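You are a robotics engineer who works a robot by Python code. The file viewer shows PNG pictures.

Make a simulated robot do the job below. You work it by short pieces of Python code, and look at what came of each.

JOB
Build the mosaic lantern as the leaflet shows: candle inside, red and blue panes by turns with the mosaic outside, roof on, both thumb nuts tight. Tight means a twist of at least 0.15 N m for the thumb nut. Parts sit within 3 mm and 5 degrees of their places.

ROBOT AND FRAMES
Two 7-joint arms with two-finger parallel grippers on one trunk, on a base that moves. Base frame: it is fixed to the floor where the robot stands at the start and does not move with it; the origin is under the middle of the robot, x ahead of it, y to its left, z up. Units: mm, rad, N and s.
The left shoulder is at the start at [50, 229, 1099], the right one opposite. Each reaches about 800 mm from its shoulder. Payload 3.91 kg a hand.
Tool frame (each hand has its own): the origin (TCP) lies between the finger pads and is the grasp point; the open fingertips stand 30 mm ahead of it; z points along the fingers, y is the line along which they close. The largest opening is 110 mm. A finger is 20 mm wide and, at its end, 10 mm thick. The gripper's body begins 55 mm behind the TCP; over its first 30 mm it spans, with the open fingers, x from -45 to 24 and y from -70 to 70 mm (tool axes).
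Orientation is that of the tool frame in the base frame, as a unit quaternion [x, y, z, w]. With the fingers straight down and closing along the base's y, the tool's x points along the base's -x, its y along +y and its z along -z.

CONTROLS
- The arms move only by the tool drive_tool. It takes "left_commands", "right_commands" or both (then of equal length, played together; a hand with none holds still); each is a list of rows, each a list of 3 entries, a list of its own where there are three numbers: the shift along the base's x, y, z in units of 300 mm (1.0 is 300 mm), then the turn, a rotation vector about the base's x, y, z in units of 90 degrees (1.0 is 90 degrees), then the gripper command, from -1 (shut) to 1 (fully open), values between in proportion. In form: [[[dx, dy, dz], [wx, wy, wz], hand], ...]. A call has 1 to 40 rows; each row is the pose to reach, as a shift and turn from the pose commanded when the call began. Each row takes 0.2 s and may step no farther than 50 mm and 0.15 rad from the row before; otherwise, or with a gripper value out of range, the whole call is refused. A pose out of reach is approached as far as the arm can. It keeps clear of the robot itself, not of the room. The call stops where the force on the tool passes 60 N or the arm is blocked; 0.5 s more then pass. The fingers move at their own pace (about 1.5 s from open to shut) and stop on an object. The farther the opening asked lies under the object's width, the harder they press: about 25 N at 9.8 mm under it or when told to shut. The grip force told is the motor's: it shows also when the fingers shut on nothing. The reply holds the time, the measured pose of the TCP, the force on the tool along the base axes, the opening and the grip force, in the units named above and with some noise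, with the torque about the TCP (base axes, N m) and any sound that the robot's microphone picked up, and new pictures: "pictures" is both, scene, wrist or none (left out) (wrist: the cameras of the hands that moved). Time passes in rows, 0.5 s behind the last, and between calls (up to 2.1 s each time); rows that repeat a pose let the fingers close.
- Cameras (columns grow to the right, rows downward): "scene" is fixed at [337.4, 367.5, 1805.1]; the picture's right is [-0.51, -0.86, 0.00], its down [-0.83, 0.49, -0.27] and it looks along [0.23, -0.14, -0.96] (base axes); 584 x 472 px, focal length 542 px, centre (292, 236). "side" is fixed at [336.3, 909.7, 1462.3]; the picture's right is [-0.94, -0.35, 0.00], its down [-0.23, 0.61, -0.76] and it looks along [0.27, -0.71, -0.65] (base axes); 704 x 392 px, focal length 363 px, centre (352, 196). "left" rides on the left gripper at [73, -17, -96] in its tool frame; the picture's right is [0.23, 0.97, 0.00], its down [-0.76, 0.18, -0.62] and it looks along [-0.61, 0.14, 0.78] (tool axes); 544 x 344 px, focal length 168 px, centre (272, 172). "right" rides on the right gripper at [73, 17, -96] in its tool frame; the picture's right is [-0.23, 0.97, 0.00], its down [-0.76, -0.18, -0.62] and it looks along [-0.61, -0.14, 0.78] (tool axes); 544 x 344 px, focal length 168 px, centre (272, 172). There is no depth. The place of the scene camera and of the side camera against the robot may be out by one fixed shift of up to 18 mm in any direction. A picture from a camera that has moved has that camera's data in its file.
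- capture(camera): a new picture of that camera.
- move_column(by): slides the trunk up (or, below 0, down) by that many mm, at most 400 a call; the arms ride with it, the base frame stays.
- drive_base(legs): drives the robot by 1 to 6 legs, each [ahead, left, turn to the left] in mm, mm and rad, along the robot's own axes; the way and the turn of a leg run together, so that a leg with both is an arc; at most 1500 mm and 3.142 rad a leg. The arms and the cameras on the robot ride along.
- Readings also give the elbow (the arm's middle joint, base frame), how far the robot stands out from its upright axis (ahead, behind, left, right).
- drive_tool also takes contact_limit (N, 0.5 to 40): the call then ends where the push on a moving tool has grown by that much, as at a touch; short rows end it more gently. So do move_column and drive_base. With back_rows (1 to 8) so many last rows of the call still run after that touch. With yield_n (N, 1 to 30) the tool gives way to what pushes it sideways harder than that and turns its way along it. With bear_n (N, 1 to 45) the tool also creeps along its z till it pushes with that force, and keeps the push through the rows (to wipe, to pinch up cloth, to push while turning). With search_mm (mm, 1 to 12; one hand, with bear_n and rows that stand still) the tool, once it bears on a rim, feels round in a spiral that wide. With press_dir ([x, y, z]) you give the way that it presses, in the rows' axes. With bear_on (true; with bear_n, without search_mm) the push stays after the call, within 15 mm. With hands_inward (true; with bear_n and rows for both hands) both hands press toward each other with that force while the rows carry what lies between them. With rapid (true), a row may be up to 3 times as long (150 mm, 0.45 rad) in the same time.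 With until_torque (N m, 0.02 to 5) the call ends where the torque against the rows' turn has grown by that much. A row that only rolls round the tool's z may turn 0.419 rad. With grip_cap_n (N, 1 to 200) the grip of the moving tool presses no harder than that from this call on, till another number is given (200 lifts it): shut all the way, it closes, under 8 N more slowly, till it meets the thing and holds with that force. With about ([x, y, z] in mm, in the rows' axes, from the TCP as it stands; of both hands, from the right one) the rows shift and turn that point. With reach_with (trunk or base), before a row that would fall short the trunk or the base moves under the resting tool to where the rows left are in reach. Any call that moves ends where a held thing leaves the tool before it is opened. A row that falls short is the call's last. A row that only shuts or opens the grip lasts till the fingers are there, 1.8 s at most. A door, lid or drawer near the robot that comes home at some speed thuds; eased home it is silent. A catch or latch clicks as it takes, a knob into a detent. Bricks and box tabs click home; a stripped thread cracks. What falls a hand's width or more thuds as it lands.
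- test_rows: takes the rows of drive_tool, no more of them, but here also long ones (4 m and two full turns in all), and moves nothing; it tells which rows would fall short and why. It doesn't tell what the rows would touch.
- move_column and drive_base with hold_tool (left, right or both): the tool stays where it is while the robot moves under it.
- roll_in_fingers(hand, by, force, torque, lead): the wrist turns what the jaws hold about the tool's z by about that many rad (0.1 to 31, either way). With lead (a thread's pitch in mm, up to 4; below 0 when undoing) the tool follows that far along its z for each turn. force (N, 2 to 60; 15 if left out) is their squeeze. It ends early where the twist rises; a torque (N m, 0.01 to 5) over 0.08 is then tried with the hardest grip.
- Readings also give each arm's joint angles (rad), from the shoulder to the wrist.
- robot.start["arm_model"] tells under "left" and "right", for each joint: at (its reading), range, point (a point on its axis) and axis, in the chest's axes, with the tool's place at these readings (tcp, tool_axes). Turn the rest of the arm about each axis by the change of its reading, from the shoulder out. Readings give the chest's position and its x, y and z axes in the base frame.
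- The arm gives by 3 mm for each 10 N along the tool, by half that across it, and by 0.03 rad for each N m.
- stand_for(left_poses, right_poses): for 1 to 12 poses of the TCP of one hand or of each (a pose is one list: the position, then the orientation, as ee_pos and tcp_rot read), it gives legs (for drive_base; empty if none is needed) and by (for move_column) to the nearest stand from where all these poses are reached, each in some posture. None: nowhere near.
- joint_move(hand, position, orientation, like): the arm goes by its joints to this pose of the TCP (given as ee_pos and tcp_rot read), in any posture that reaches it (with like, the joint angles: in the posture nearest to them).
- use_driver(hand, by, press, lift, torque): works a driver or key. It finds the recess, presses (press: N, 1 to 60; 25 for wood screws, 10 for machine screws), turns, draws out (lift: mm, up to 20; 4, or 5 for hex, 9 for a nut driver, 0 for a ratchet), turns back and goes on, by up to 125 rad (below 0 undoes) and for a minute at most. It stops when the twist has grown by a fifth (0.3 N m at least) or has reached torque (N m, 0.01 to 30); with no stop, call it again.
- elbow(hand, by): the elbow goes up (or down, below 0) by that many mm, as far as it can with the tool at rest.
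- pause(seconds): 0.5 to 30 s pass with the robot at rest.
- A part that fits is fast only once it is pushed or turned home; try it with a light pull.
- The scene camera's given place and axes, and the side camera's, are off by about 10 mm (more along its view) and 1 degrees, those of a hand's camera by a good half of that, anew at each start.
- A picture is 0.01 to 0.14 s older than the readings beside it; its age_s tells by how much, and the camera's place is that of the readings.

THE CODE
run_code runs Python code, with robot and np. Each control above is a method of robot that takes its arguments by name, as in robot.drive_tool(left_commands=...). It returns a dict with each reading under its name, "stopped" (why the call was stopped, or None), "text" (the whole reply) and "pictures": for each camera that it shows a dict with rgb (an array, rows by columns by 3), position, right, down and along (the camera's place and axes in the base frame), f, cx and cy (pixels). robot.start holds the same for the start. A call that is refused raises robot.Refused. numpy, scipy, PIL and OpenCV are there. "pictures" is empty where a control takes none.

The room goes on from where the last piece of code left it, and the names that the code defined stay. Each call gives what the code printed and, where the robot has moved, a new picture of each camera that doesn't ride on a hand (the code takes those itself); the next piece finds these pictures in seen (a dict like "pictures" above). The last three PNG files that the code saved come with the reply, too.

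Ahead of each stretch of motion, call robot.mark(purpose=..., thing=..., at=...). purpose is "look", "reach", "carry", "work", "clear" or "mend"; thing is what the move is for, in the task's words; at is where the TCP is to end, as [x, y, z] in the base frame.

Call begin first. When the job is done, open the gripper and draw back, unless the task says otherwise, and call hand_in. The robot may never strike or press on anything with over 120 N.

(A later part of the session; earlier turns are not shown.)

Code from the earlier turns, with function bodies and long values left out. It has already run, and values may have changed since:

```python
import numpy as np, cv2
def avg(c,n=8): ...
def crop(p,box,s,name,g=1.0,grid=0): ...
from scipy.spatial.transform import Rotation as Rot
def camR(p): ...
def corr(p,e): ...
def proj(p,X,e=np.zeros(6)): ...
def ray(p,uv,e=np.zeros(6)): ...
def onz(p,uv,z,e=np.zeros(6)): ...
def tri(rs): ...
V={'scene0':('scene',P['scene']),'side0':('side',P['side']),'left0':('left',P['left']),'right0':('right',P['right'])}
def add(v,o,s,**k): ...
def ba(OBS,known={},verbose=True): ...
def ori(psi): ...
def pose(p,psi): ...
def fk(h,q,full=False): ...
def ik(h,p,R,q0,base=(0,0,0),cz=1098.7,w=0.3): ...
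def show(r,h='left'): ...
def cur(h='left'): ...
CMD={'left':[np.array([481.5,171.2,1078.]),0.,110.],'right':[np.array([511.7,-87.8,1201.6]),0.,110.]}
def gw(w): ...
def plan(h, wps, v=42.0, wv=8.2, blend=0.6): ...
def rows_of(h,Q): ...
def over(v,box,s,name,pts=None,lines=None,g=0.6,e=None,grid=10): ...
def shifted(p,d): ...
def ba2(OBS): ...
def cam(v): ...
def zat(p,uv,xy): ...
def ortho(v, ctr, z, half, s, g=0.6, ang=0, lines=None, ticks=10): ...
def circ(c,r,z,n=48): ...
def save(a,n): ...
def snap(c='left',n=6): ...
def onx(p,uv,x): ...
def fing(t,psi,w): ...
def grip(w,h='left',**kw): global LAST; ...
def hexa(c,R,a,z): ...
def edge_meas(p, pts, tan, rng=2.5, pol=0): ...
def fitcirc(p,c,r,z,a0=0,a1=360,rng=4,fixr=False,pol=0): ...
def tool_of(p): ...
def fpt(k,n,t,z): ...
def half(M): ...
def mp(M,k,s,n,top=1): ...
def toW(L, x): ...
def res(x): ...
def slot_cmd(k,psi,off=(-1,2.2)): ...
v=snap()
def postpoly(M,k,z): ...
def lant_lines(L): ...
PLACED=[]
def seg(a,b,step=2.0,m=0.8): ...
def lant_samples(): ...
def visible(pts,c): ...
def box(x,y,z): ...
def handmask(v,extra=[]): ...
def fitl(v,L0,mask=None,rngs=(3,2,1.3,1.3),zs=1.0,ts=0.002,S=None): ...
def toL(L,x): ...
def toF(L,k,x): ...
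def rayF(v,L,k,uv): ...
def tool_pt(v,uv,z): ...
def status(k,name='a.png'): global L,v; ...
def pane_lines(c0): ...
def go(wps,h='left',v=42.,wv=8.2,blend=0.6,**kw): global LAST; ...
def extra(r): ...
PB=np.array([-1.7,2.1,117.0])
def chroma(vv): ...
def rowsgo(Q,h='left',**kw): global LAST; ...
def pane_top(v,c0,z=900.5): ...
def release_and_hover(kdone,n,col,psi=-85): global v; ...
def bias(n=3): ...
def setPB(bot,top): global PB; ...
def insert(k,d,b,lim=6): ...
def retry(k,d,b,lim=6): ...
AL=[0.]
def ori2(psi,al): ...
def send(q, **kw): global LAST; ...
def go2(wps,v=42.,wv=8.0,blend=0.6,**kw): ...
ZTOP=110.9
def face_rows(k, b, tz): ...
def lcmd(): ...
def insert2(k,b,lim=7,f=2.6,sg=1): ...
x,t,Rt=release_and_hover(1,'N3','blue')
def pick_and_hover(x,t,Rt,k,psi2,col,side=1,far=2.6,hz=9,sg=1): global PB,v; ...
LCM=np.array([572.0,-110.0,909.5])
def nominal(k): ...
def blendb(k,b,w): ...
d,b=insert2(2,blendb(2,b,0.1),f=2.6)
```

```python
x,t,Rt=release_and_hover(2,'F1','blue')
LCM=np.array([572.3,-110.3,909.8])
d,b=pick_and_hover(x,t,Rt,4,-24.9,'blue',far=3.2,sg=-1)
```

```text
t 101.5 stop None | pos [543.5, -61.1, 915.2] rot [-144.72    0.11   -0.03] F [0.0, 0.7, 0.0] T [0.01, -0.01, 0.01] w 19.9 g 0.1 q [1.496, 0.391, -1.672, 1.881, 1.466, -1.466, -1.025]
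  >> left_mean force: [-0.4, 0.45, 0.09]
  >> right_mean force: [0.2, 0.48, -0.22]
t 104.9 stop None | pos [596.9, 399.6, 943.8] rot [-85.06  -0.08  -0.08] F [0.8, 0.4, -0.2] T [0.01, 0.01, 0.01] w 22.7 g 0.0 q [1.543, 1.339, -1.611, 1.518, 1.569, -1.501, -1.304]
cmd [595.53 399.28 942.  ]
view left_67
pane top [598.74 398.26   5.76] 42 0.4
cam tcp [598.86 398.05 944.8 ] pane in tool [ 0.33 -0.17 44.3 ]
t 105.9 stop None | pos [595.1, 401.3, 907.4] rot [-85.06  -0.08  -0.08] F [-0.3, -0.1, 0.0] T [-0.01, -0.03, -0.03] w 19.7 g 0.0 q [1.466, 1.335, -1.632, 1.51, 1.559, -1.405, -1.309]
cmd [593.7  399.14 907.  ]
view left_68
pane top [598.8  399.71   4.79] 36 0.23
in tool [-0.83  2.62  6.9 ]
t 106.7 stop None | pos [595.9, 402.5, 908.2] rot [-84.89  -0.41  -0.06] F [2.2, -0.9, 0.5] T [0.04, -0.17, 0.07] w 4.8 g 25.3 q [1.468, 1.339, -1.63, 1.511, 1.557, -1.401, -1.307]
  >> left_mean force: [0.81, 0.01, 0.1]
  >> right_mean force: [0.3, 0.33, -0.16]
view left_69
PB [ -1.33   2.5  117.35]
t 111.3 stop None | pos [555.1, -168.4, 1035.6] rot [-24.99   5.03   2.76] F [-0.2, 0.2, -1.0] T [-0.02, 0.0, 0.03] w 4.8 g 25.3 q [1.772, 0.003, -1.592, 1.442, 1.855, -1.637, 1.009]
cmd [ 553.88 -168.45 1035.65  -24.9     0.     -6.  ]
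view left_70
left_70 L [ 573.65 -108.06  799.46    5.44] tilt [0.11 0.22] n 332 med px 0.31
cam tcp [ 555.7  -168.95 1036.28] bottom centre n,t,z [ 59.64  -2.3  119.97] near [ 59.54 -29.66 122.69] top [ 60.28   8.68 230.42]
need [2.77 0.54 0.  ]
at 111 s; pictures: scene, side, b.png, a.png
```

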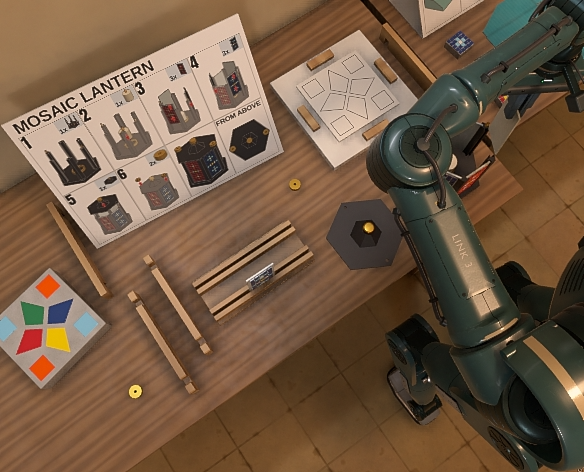

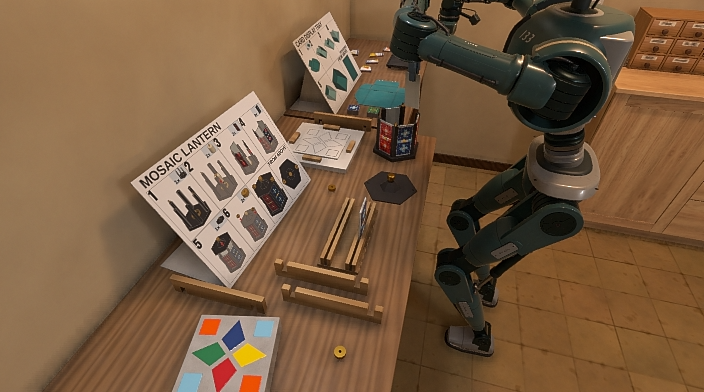

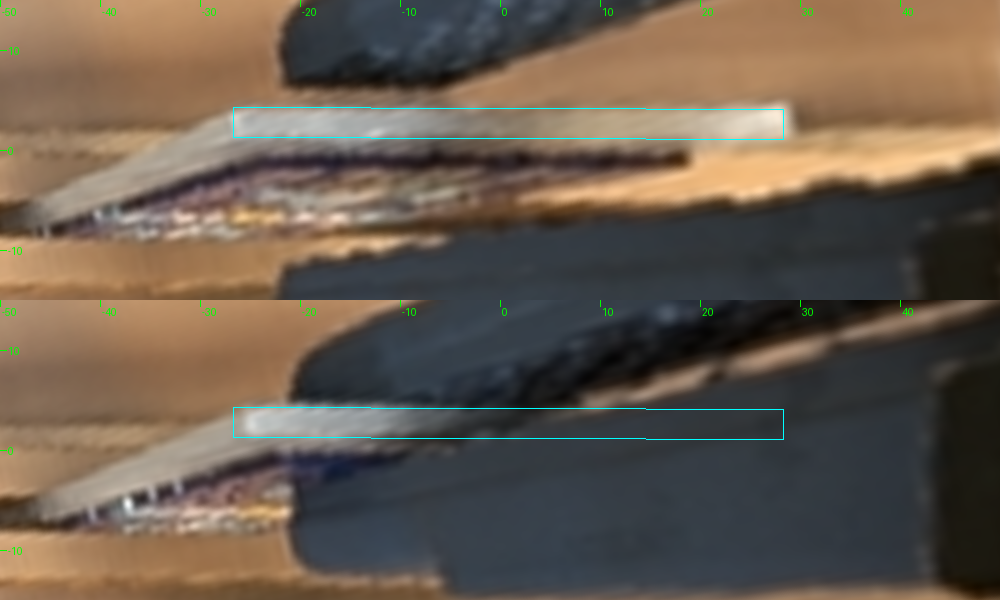

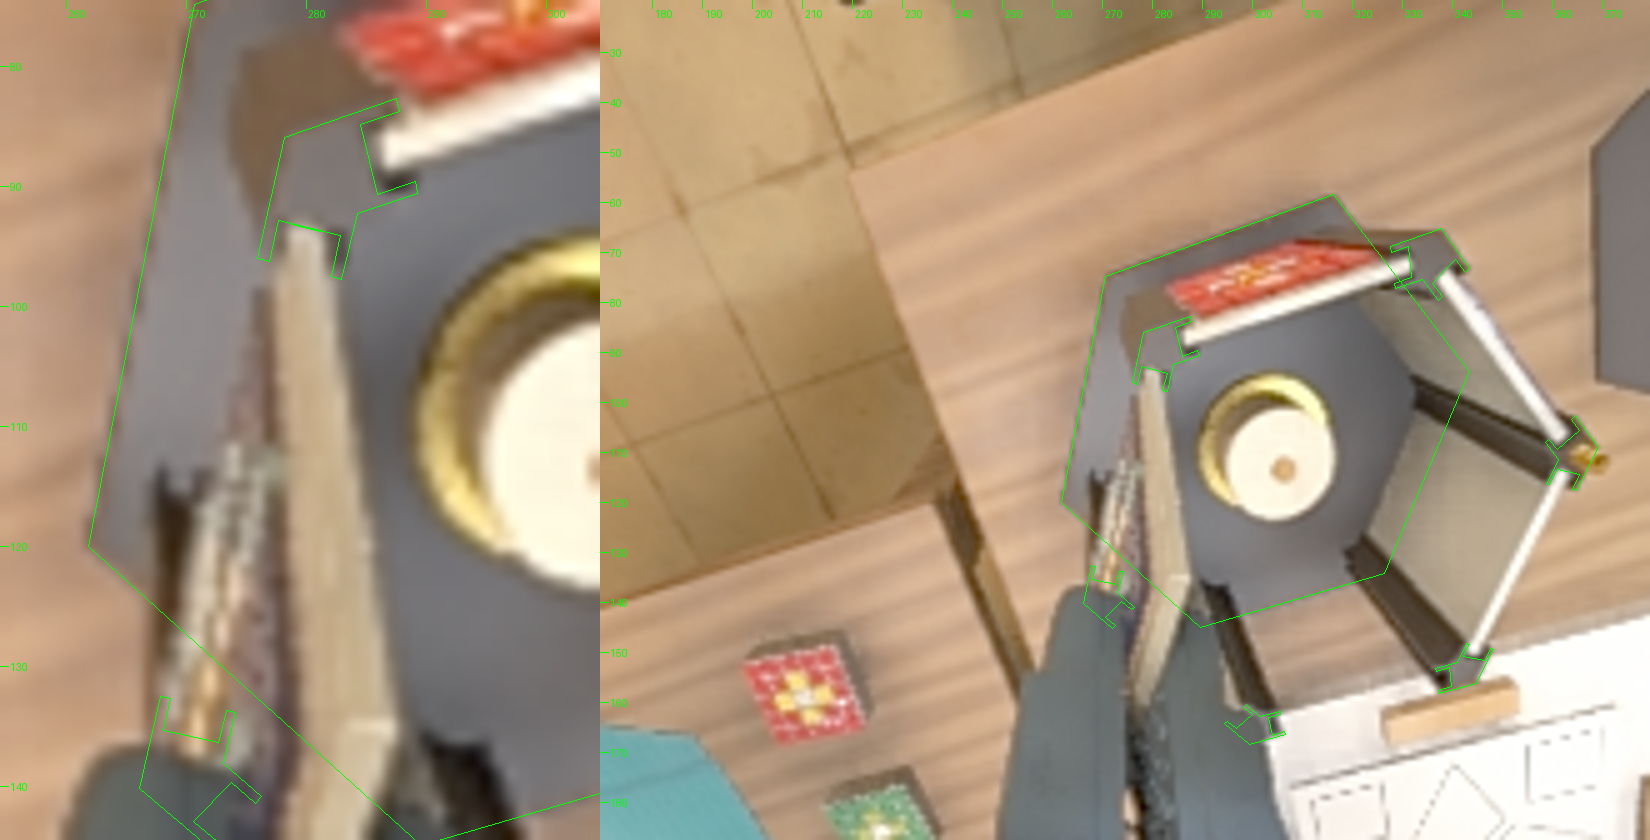

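```python
setPB((281.0,93.8),(286.7,135.0))
d,b=status(4)
r=send(face_rows(4,blendb(4,b,0.1),[(-2.8,5.2,-6)]))
d,b=status(4,'b.png')
if abs(b[0]-58)<1.8 and abs(b[1]+2.8)<2.5:
    d,b=insert2(4,blendb(4,b,0.1),f=2.6,sg=-1); print(lcmd())
```

```text
bottom [ 26.55   3.04 117.35] top [26.66  2.09  6.85]
PB [ -1.01   2.66 117.35]
view left_71
left_71 L [ 573.76 -107.94  799.27    5.44] tilt [0.16 0.15] n 334 med px 0.32
cam tcp [ 555.7  -168.95 1036.28] bottom centre n,t,z [ 59.48  -2.57 120.27] near [ 59.38 -29.94 123.01] top [ 59.98   8.48 230.72]
need [2.96 0.28 0.  ]
nominal [ 57.84  -3.52 119.93] seen [ 59.48  -2.57 120.27]
t 112.0 stop None | pos [556.2, -166.2, 1032.1] rot [-24.99   5.16   2.67] F [-0.1, 0.2, -0.5] T [0.01, 0.0, 0.04] w 4.8 g 25.1 q [1.765, 0.009, -1.595, 1.447, 1.85, -1.632, 1.005]
cmd [ 554.31 -167.2  1031.47  -24.9     0.     -6.  ]
view left_72
left_72 L [ 575.01 -107.29  798.9     5.36] tilt [0.2  0.01] n 338 med px 0.29
cam tcp [ 557.27 -166.56 1032.25] bottom centre n,t,z [ 57.56  -2.53 116.7 ] near [ 57.41 -29.89 119.46] top [ 57.85   8.58 227.14]
need [ 2.12 -1.45  0.  ]
nominal [ 56.52  -3.65 115.76] seen [ 57.56  -2.53 116.7 ]
t 118.3 stop stopped in row 28 (left hand): the force on the tool changed by as much as was asked; the commanded pose now lies on the row's line, as far along as the tool got | pos [545.7, -161.9, 917.9] rot [-24.82  -0.11  -0.02] F [0.3, 1.3, 0.4] T [-0.03, -0.05, 0.03] w 4.8 g 25.0 q [1.62, 0.047, -1.778, 1.6, 1.613, -1.365, 1.112]
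cmd [ 545.35 -163.63  917.97  -24.9     0.      0.  ]
view left_73
left_73 L [ 574.12 -106.8   799.27    5.34] tilt [-0.    0.24] n 270 med px 0.2
cam tcp [ 548.02 -160.95  917.14] bottom centre n,t,z [57.48 -0.04  0.42] near [ 57.38 -27.54   0.3 ] top [ 57.64  -0.53 111.42]
need [-0.18 -0.49  0.  ]
[ 571.92 -109.48  911.98]
at 118 s; pictures: scene, side, b.png, a.png
```

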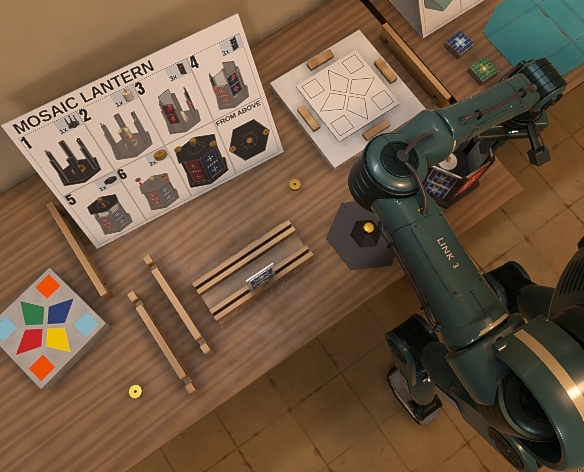

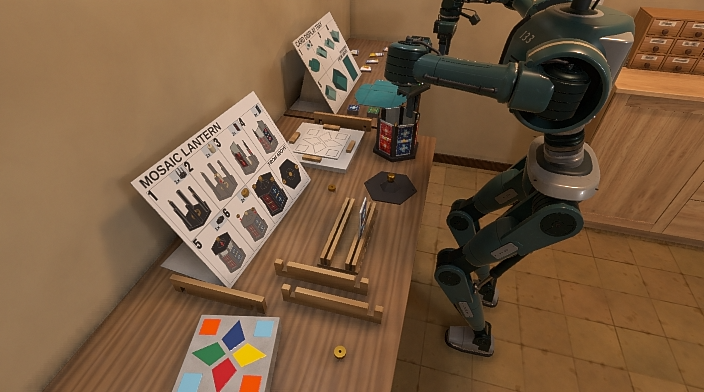

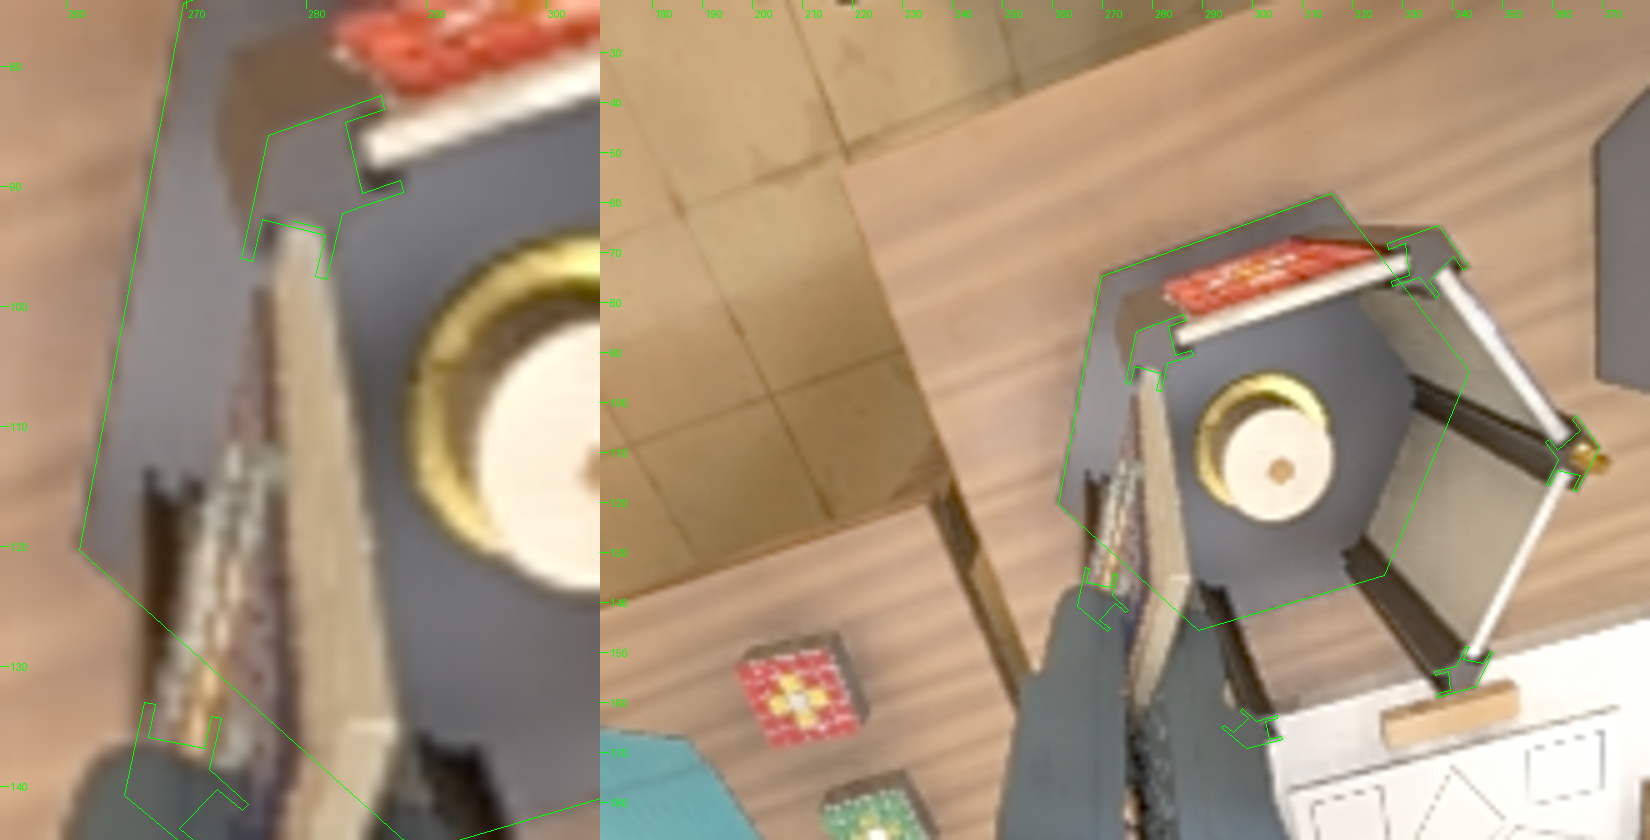

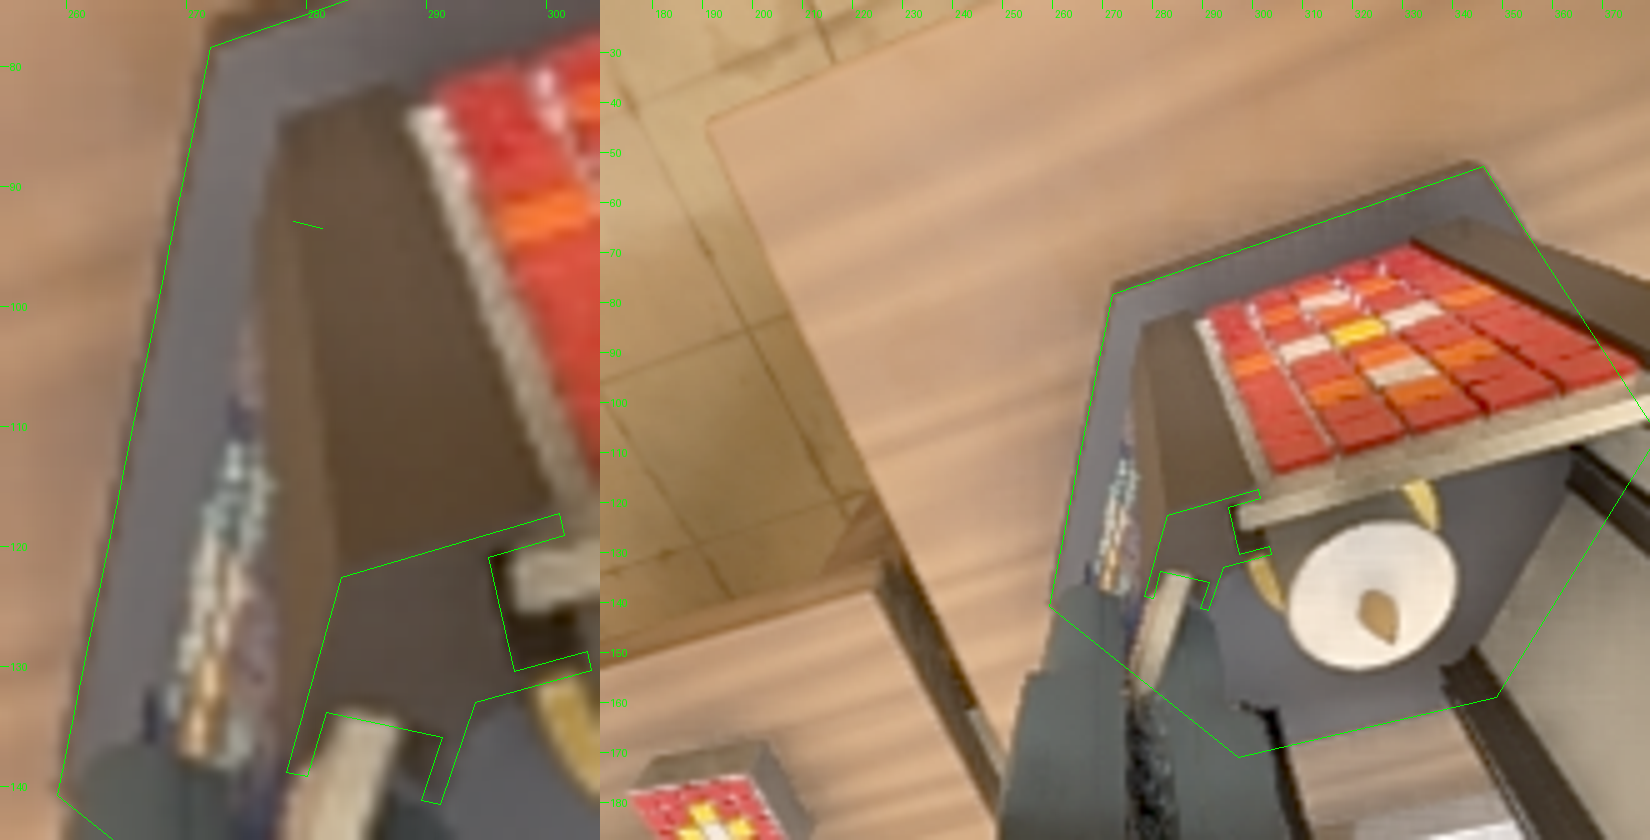

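```python
x,t,Rt=release_and_hover(4,'N2','blue',psi=95)
vr=snap('right'); crop(V[vr][1],(370,30,544,170),5,'c.png',0.6,10)
d,b=pick_and_hover(x,t,Rt,0,-84.9,'blue',side=-1,far=2.8,sg=1)
```

```text
t 118.9 stop None | pos [545.6, -161.9, 917.8] rot [-24.82  -0.14   0.09] F [0.7, 0.4, 0.9] T [-0.03, 0.01, 0.0] w 19.8 g 0.0 q [1.62, 0.047, -1.778, 1.6, 1.613, -1.365, 1.112]
  >> left_mean force: [-0.13, 0.24, 0.23]
  >> right_mean force: [0.05, 0.44, -0.08]
t 123.2 stop None | pos [544.1, 324.0, 939.0] rot [95.11  0.   -0.  ] F [-0.1, -0.5, 1.0] T [-0.03, 0.01, -0.01] w 23.1 g 0.1 q [1.738, 1.44, -1.841, 1.908, 1.559, -1.466, 2.128]
cmd [543.7  320.83 942.  ]
view left_74
pane top [544.78 319.1    4.64] 41 0.14
cam tcp [544.55 326.16 938.4 ] pane in tool [ 7.03  0.3  37.9 ]
view right_75
PANE OFF
at 123 s; pictures: scene, side, b.png, c.png
```

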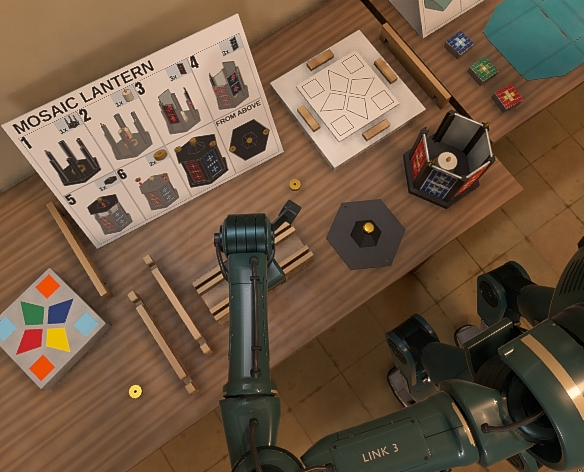

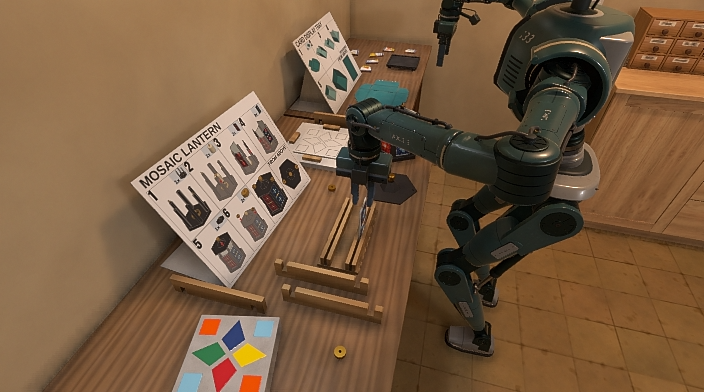

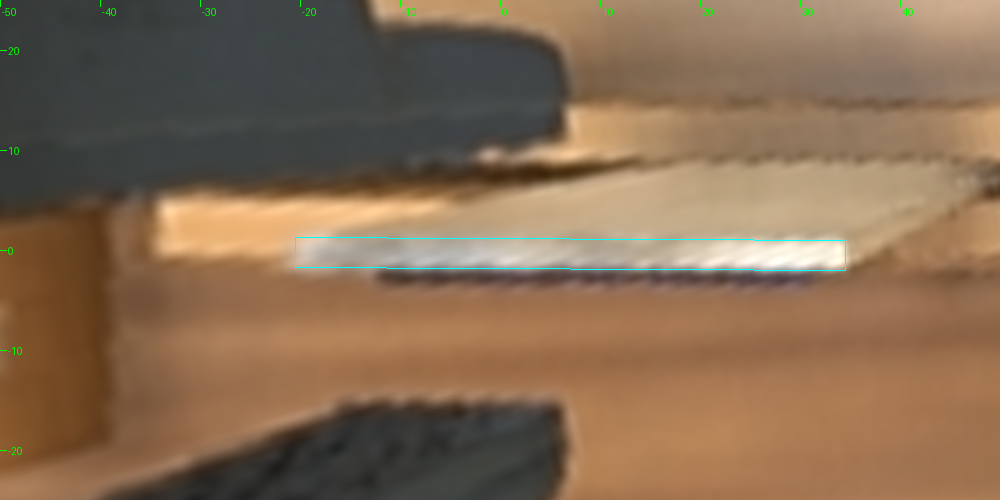

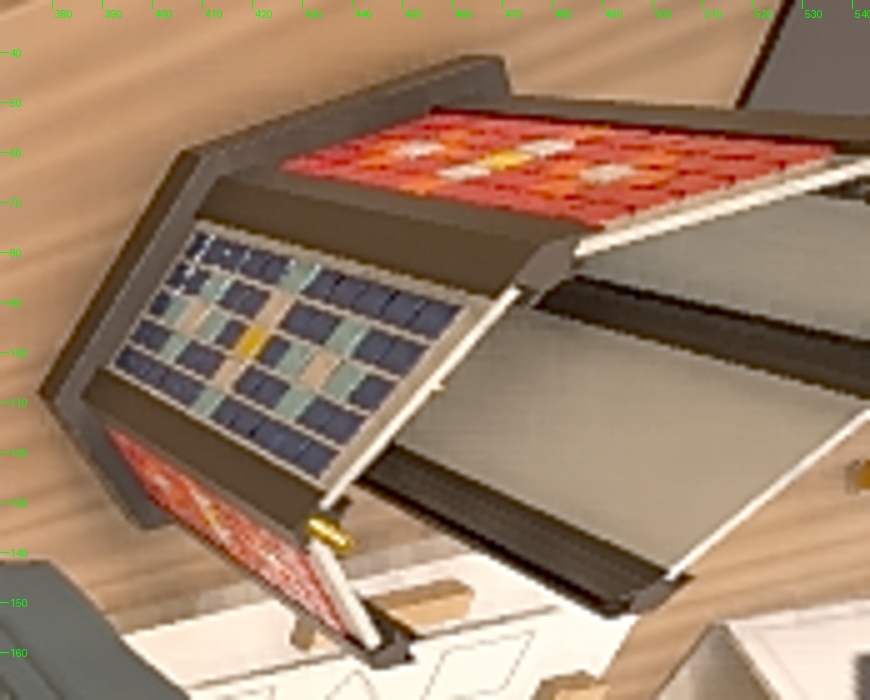

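```python
def pick_and_hover(x,t,Rt,k,psi2,col,side=1,far=2.6,hz=9,sg=1):
    global PB,v
    p,psi,w=CMD['left']; yo=1.3+0.9*side
    d=Rt@(Rt.T@(np.r_[x[:2],900.5]-t)-[0.2,yo,0]); xy=p[:2]+0.9*d[:2]; zg=908.0
    go([((*xy,925),psi,21),((*xy,zg),psi,18)],v=20)
    v0=snap(); t0,R0_=tool_of(V[v0][1]); x0,q=pane_top(v0,x); it=R0_.T@(np.r_[x0[:2],900.5]-t0); print('in tool',it)
    im0=ortho(v0,t0,900.5,(50,15),10,g=1,ang=5,lines=[q])
    if abs(it[0])>4 or abs(it[1]-yo)>3: save(im0,'b.png'); print('NOT GRIPPED'); return None,None
    r=grip(0); v1=snap(); save(np.vstack([im0,ortho(v1,t0,900.5,(50,15),10,g=1,ang=5,lines=[q])]),'b.png')
    if not 3.5<r['left_width']<6.5: print('BAD GRIP'); return None,None
    PB=np.array([it[0]-0.5,yo+0.3,117+0.7*(it[2]-6.4)]); print('PB',PB)
    c=LCM+Rot.from_euler('z',5.13,degrees=True).apply(fpt(k,58,0,hz))-ori(psi2).apply([far*sg,0,0]); tg=c-ori2(psi2,6*sg).apply(PB)
    robot.mark(purpose='carry',thing=col+' pane',at=[c[0],c[1],915])
    go2([((*xy,965),psi,0,0),((*xy,1020),psi+0.06*(psi2-psi),0,0),((*(0.65*xy+0.35*tg[:2]),1064),psi+0.4*(psi2-psi),0,sg),((*tg[:2],1064),psi2,0,6*sg),(tg,psi2,0,6*sg)],v=38)
    out=status(k); return out
d,b=pick_and_hover(x,t,Rt,0,-84.9,'blue',side=-1,far=2.8,sg=1)
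```

```text
t 124.3 stop None | pos [544.8, 318.8, 904.6] rot [95.11  0.16 -0.01] F [-0.6, -0.4, 0.3] T [-0.01, -0.01, -0.02] w 18.1 g 0.0 q [1.663, 1.408, -1.871, 1.899, 1.518, -1.372, 2.154]
cmd [544.25 314.69 908.  ]
view left_76
pane top [544.32 317.9    4.69] 34 0.22
in tool [-0.55  1.16  5.58]
t 125.1 stop None | pos [544.9, 318.8, 904.8] rot [95.11  0.16 -0.01] F [0.2, 0.5, 1.3] T [-0.03, -0.04, -0.02] w 4.8 g 24.7 q [1.665, 1.41, -1.871, 1.899, 1.52, -1.372, 2.154]
  >> left_mean force: [0.38, -0.1, 0.31]
  >> right_mean force: [-0.02, -0.03, 0.15]
view left_77
PB [ -1.05   0.7  116.43]
t 130.9 stop None | pos [628.7, -94.9, 1034.1] rot [-84.6   -0.68  -5.89] F [-0.4, 0.3, -1.0] T [0.02, 0.0, -0.02] w 4.8 g 25.0 q [1.733, 0.272, -1.578, 1.503, 1.745, -1.517, -0.239]
cmd [ 628.44  -94.8  1034.48  -84.9     0.      6.  ]
view left_78
left_78 L [ 576.31 -106.79  796.96    5.12] tilt [ 0.34 -0.08] n 396 med px 0.29
cam tcp [ 629.9   -95.47 1033.17] bottom centre n,t,z [ 55.65  -5.71 120.42] near [ 55.46  21.63 117.46] top [ 55.57   6.23 230.77]
need [1.83 5.9  0.  ]
at 131 s; pictures: scene, side, b.png, a.png
```

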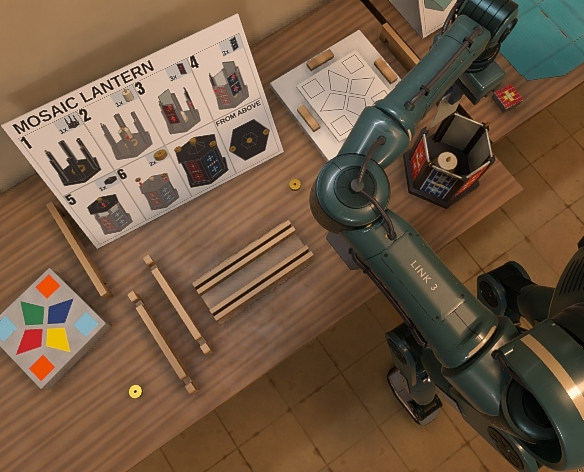

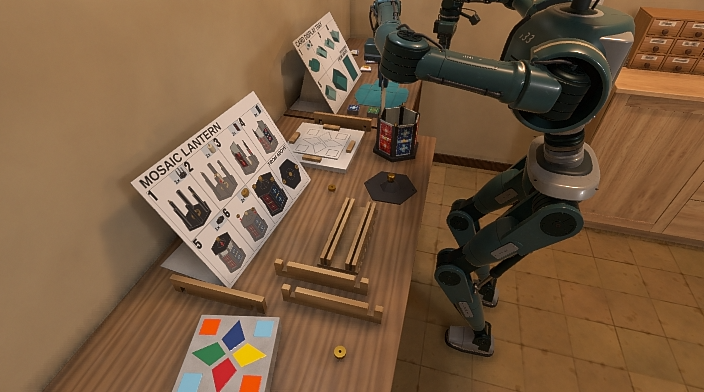

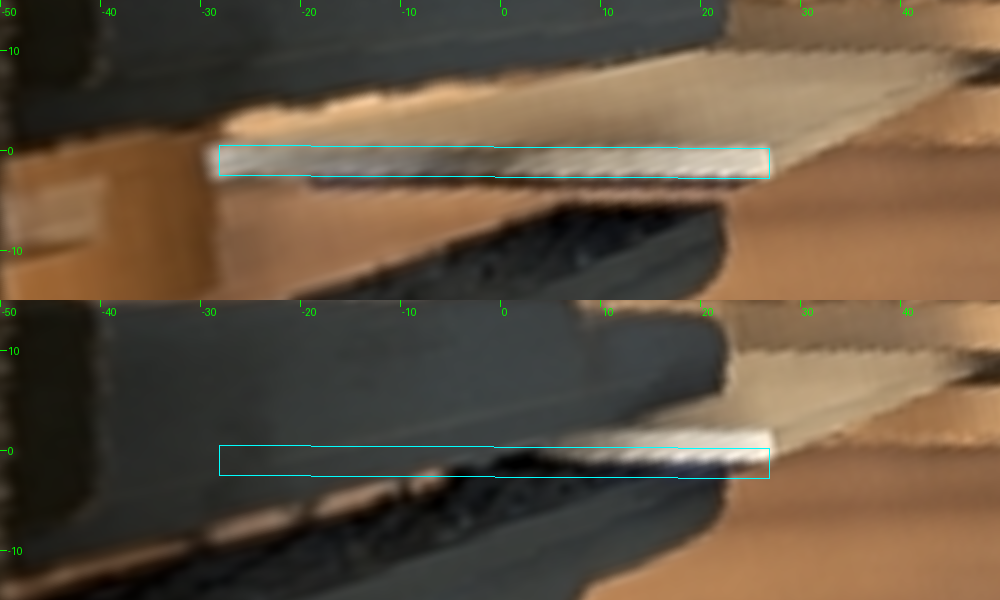

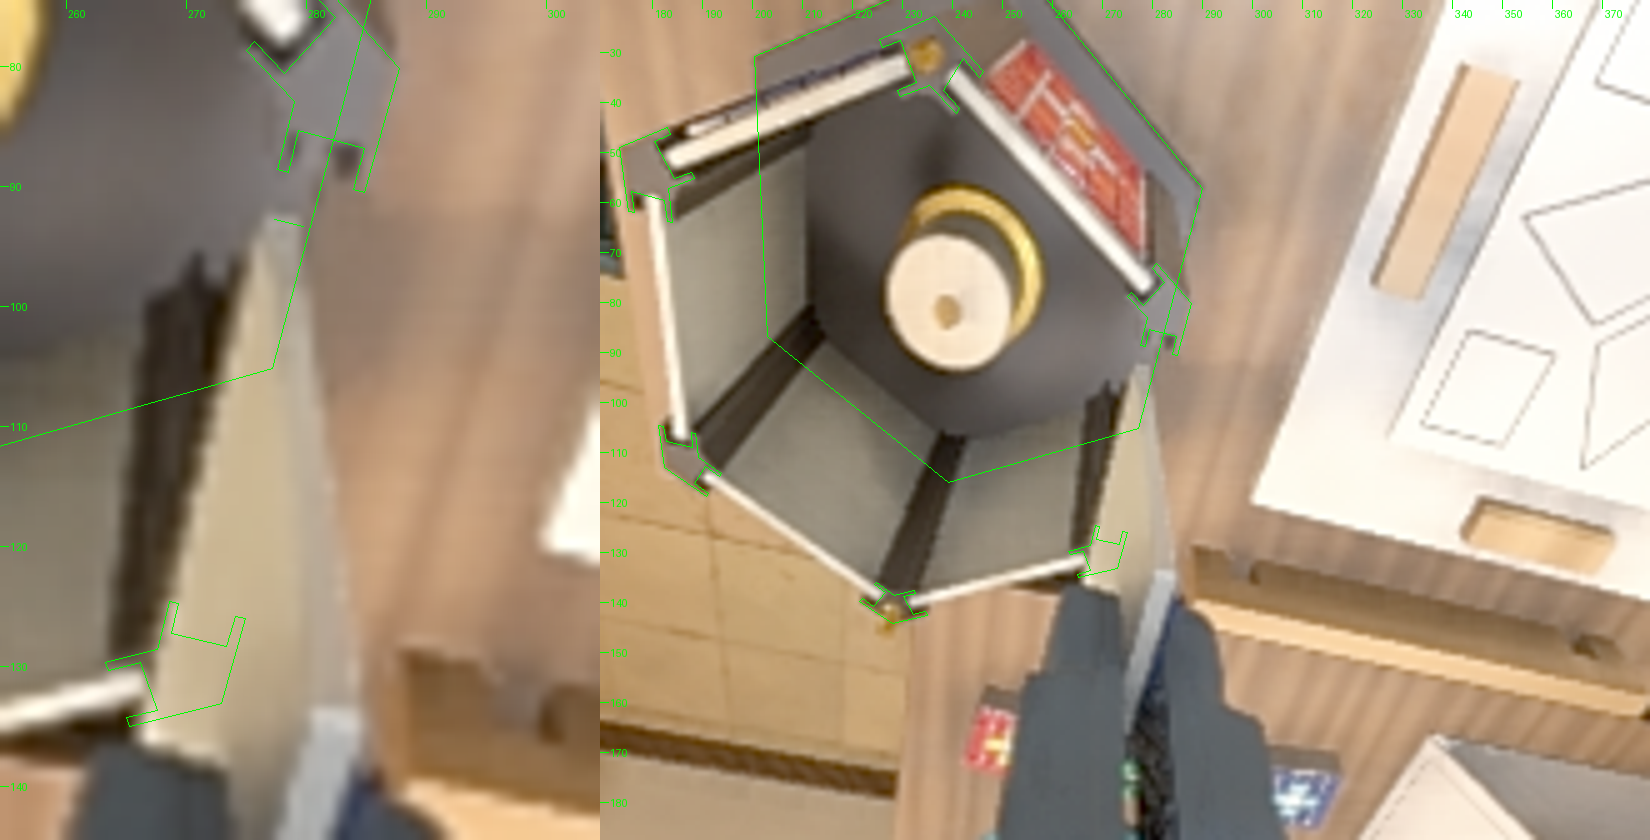

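```python
setPB((278.8,92.9),(283.0,134.0))
d,b=status(0)
r=send(face_rows(0,blendb(0,b,0.1),[(2.8,5.2,6)]))
d,b=status(0,'b.png')
if abs(b[0]-58)<1.8 and abs(b[1]+2.8)<2.5:
    d,b=insert2(0,blendb(0,b,0.1),f=2.6,sg=1); print(lcmd())
```

```text
bottom [ 27.12   0.15 116.43] top [27.21 -0.71  5.93]
PB [ -0.44  -0.19 116.43]
view left_79
left_79 L [ 576.29 -106.79  796.97    5.13] tilt [ 0.35 -0.08] n 395 med px 0.26
cam tcp [ 629.9   -95.47 1033.17] bottom centre n,t,z [ 54.77  -5.1  120.34] near [ 54.59  22.24 117.38] top [ 54.69   6.86 230.7 ]
need [2.76 5.37 0.  ]
nominal [ 57.11  -2.19 119.84] seen [ 54.77  -5.1  120.34]
t 131.5 stop None | pos [630.6, -91.0, 1028.0] rot [-84.91  -0.44  -6.31] F [-0.5, -0.3, -1.3] T [0.03, 0.01, 0.02] w 4.8 g 24.7 q [1.721, 0.283, -1.58, 1.497, 1.742, -1.51, -0.264]
cmd [ 631.25  -92.53 1030.24  -84.9     0.      6.  ]
view left_80
left_80 L [ 574.48 -106.28  797.86    5.08] tilt [ 0.14 -0.03] n 393 med px 0.3
cam tcp [ 631.46  -91.04 1027.71] bottom centre n,t,z [ 57.73  -2.76 114.12] near [ 57.74  24.57 111.06] top [ 58.07   9.62 224.43]
need [0.02 2.77 0.  ]
nominal [ 60.1   -0.18 115.59] seen [ 57.73  -2.76 114.12]
t 138.0 stop stopped in row 28 (left hand): the force on the tool changed by as much as was asked; the commanded pose now lies on the row's line, as far along as the tool got | pos [632.3, -100.6, 913.2] rot [-84.89  -0.24   0.09] F [0.5, 0.5, 0.4] T [0.03, 0.02, 0.01] w 4.8 g 25.2 q [1.581, 0.178, -1.749, 1.421, 1.604, -1.396, -0.241]
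cmd [ 632.13 -102.15  913.25  -84.9     0.      0.  ]
view left_81
left_81 L [ 576.32 -106.61  798.34    5.02] tilt [ 0.18 -0.28] n 247 med px 0.22
cam tcp [ 634.26 -101.04  913.14] bottom centre n,t,z [58.5   0.08 -1.93] near [58.49 27.58 -1.99] top [ 58.59   0.33 109.07]
need [-0.49 -0.12  0.  ]
[ 573.65 -108.07  910.33]
at 138 s; pictures: scene, side, b.png, a.png
```

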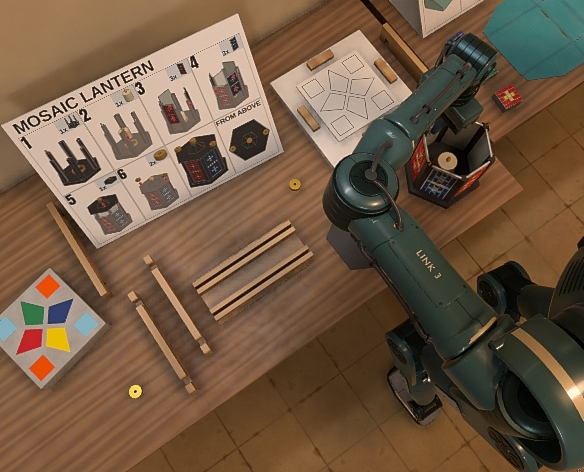

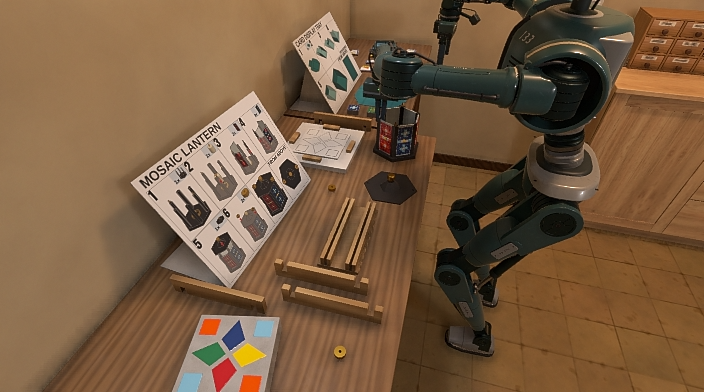

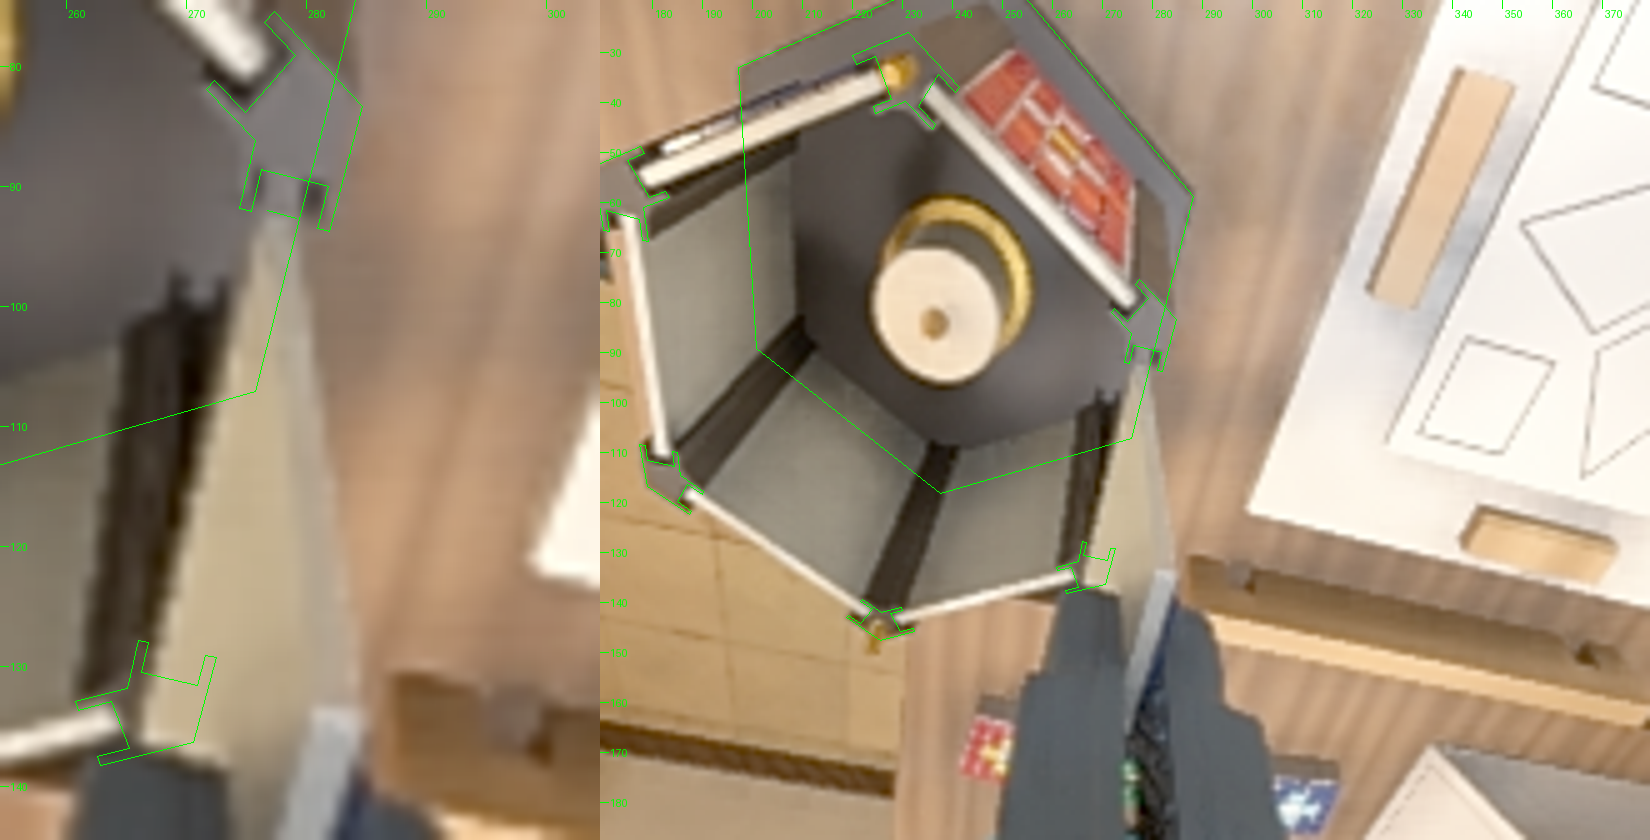

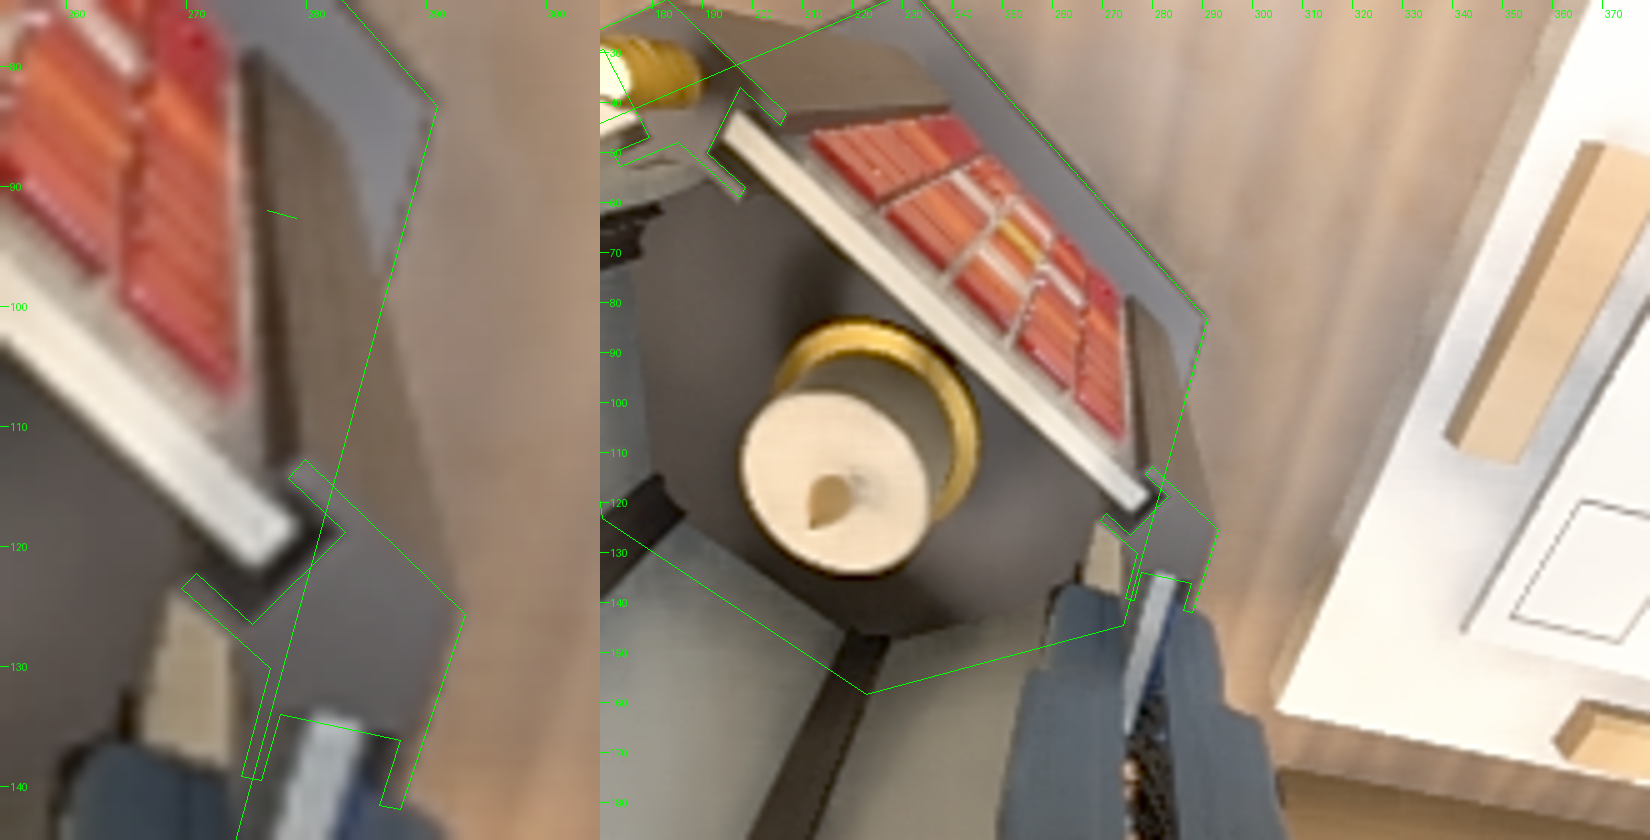

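```python
p,s,w=CMD['left']
robot.mark(purpose='clear',thing='blue pane',at=[p[0],p[1],985])
grip(20); PLACED.append(0)
robot.mark(purpose='reach',thing='roof',at=[534,92,844])
r=go([((p[0],p[1],985),s,22),((534,92,985),0,44),((534,92,878),6.5,44)],v=42)
v=snap(); t,Rt=tool_of(V[v][1]); V[v][1]['w']=44; print(t)
RS=np.vstack([seg(a,b_,3,3) for a,b_ in zip(hexa((0,0),80,0,0)[:-1],hexa((0,0),80,0,0)[1:])])
RF=fitl(v,[536,93,783,6.5,0,0],mask=handmask(v),rngs=(5,3,2,1.3),zs=3,S=RS)
kn=fitcirc(cam(v),RF[:2],11,RF[2]+43,rng=2); print(kn)
def roof_lines(RF): return [toW(RF,np.array(hexa((0,0),80,0,0)))]+[toW(RF,circ((s*67,0),3.25,0)) for s in (-1,1)]
over(v,(160,10,400,210),5,'a.png',lines=roof_lines(RF)+[toW(RF,circ((0,0),11,43))],g=0.7)
save(ortho(v,toW(RF,[-67,0,0]),RF[2],12,25,g=0.7,ang=6.5,lines=roof_lines(RF),ticks=2),'b.png')
vr=snap('right'); crop(V[vr][1],(370,30,544,170),5,'c.png',0.6,10)
```

```text
t 138.5 stop None | pos [632.4, -100.5, 913.2] rot [-84.73  -0.16   0.01] F [0.6, 0.0, -0.4] T [-0.04, 0.04, -0.01] w 19.6 g 0.0 q [1.581, 0.178, -1.749, 1.421, 1.604, -1.396, -0.241]
  >> left_mean force: [0.02, 0.18, -0.15]
  >> right_mean force: [0.06, -0.02, 0.18]
t 142.2 stop None | pos [536.7, 92.7, 877.9] rot [6.31 0.13 0.34] F [0.8, 0.1, 0.3] T [0.0, 0.01, 0.0] w 42.9 g 0.1 q [1.587, 0.85, -1.897, 2.082, 1.422, -1.297, 1.365]
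cmd [534.  92. 878.]
view left_82
[538.18  90.65 877.98]
left_82 L [536.77  93.02 784.8    6.47] tilt [-0.   -0.03] n 117 med px 0.07
(array([536.7 ,  93.2 ,  10.48]), 0.28)
view right_83
at 142 s; pictures: scene, side, a.png, b.png, c.png
```

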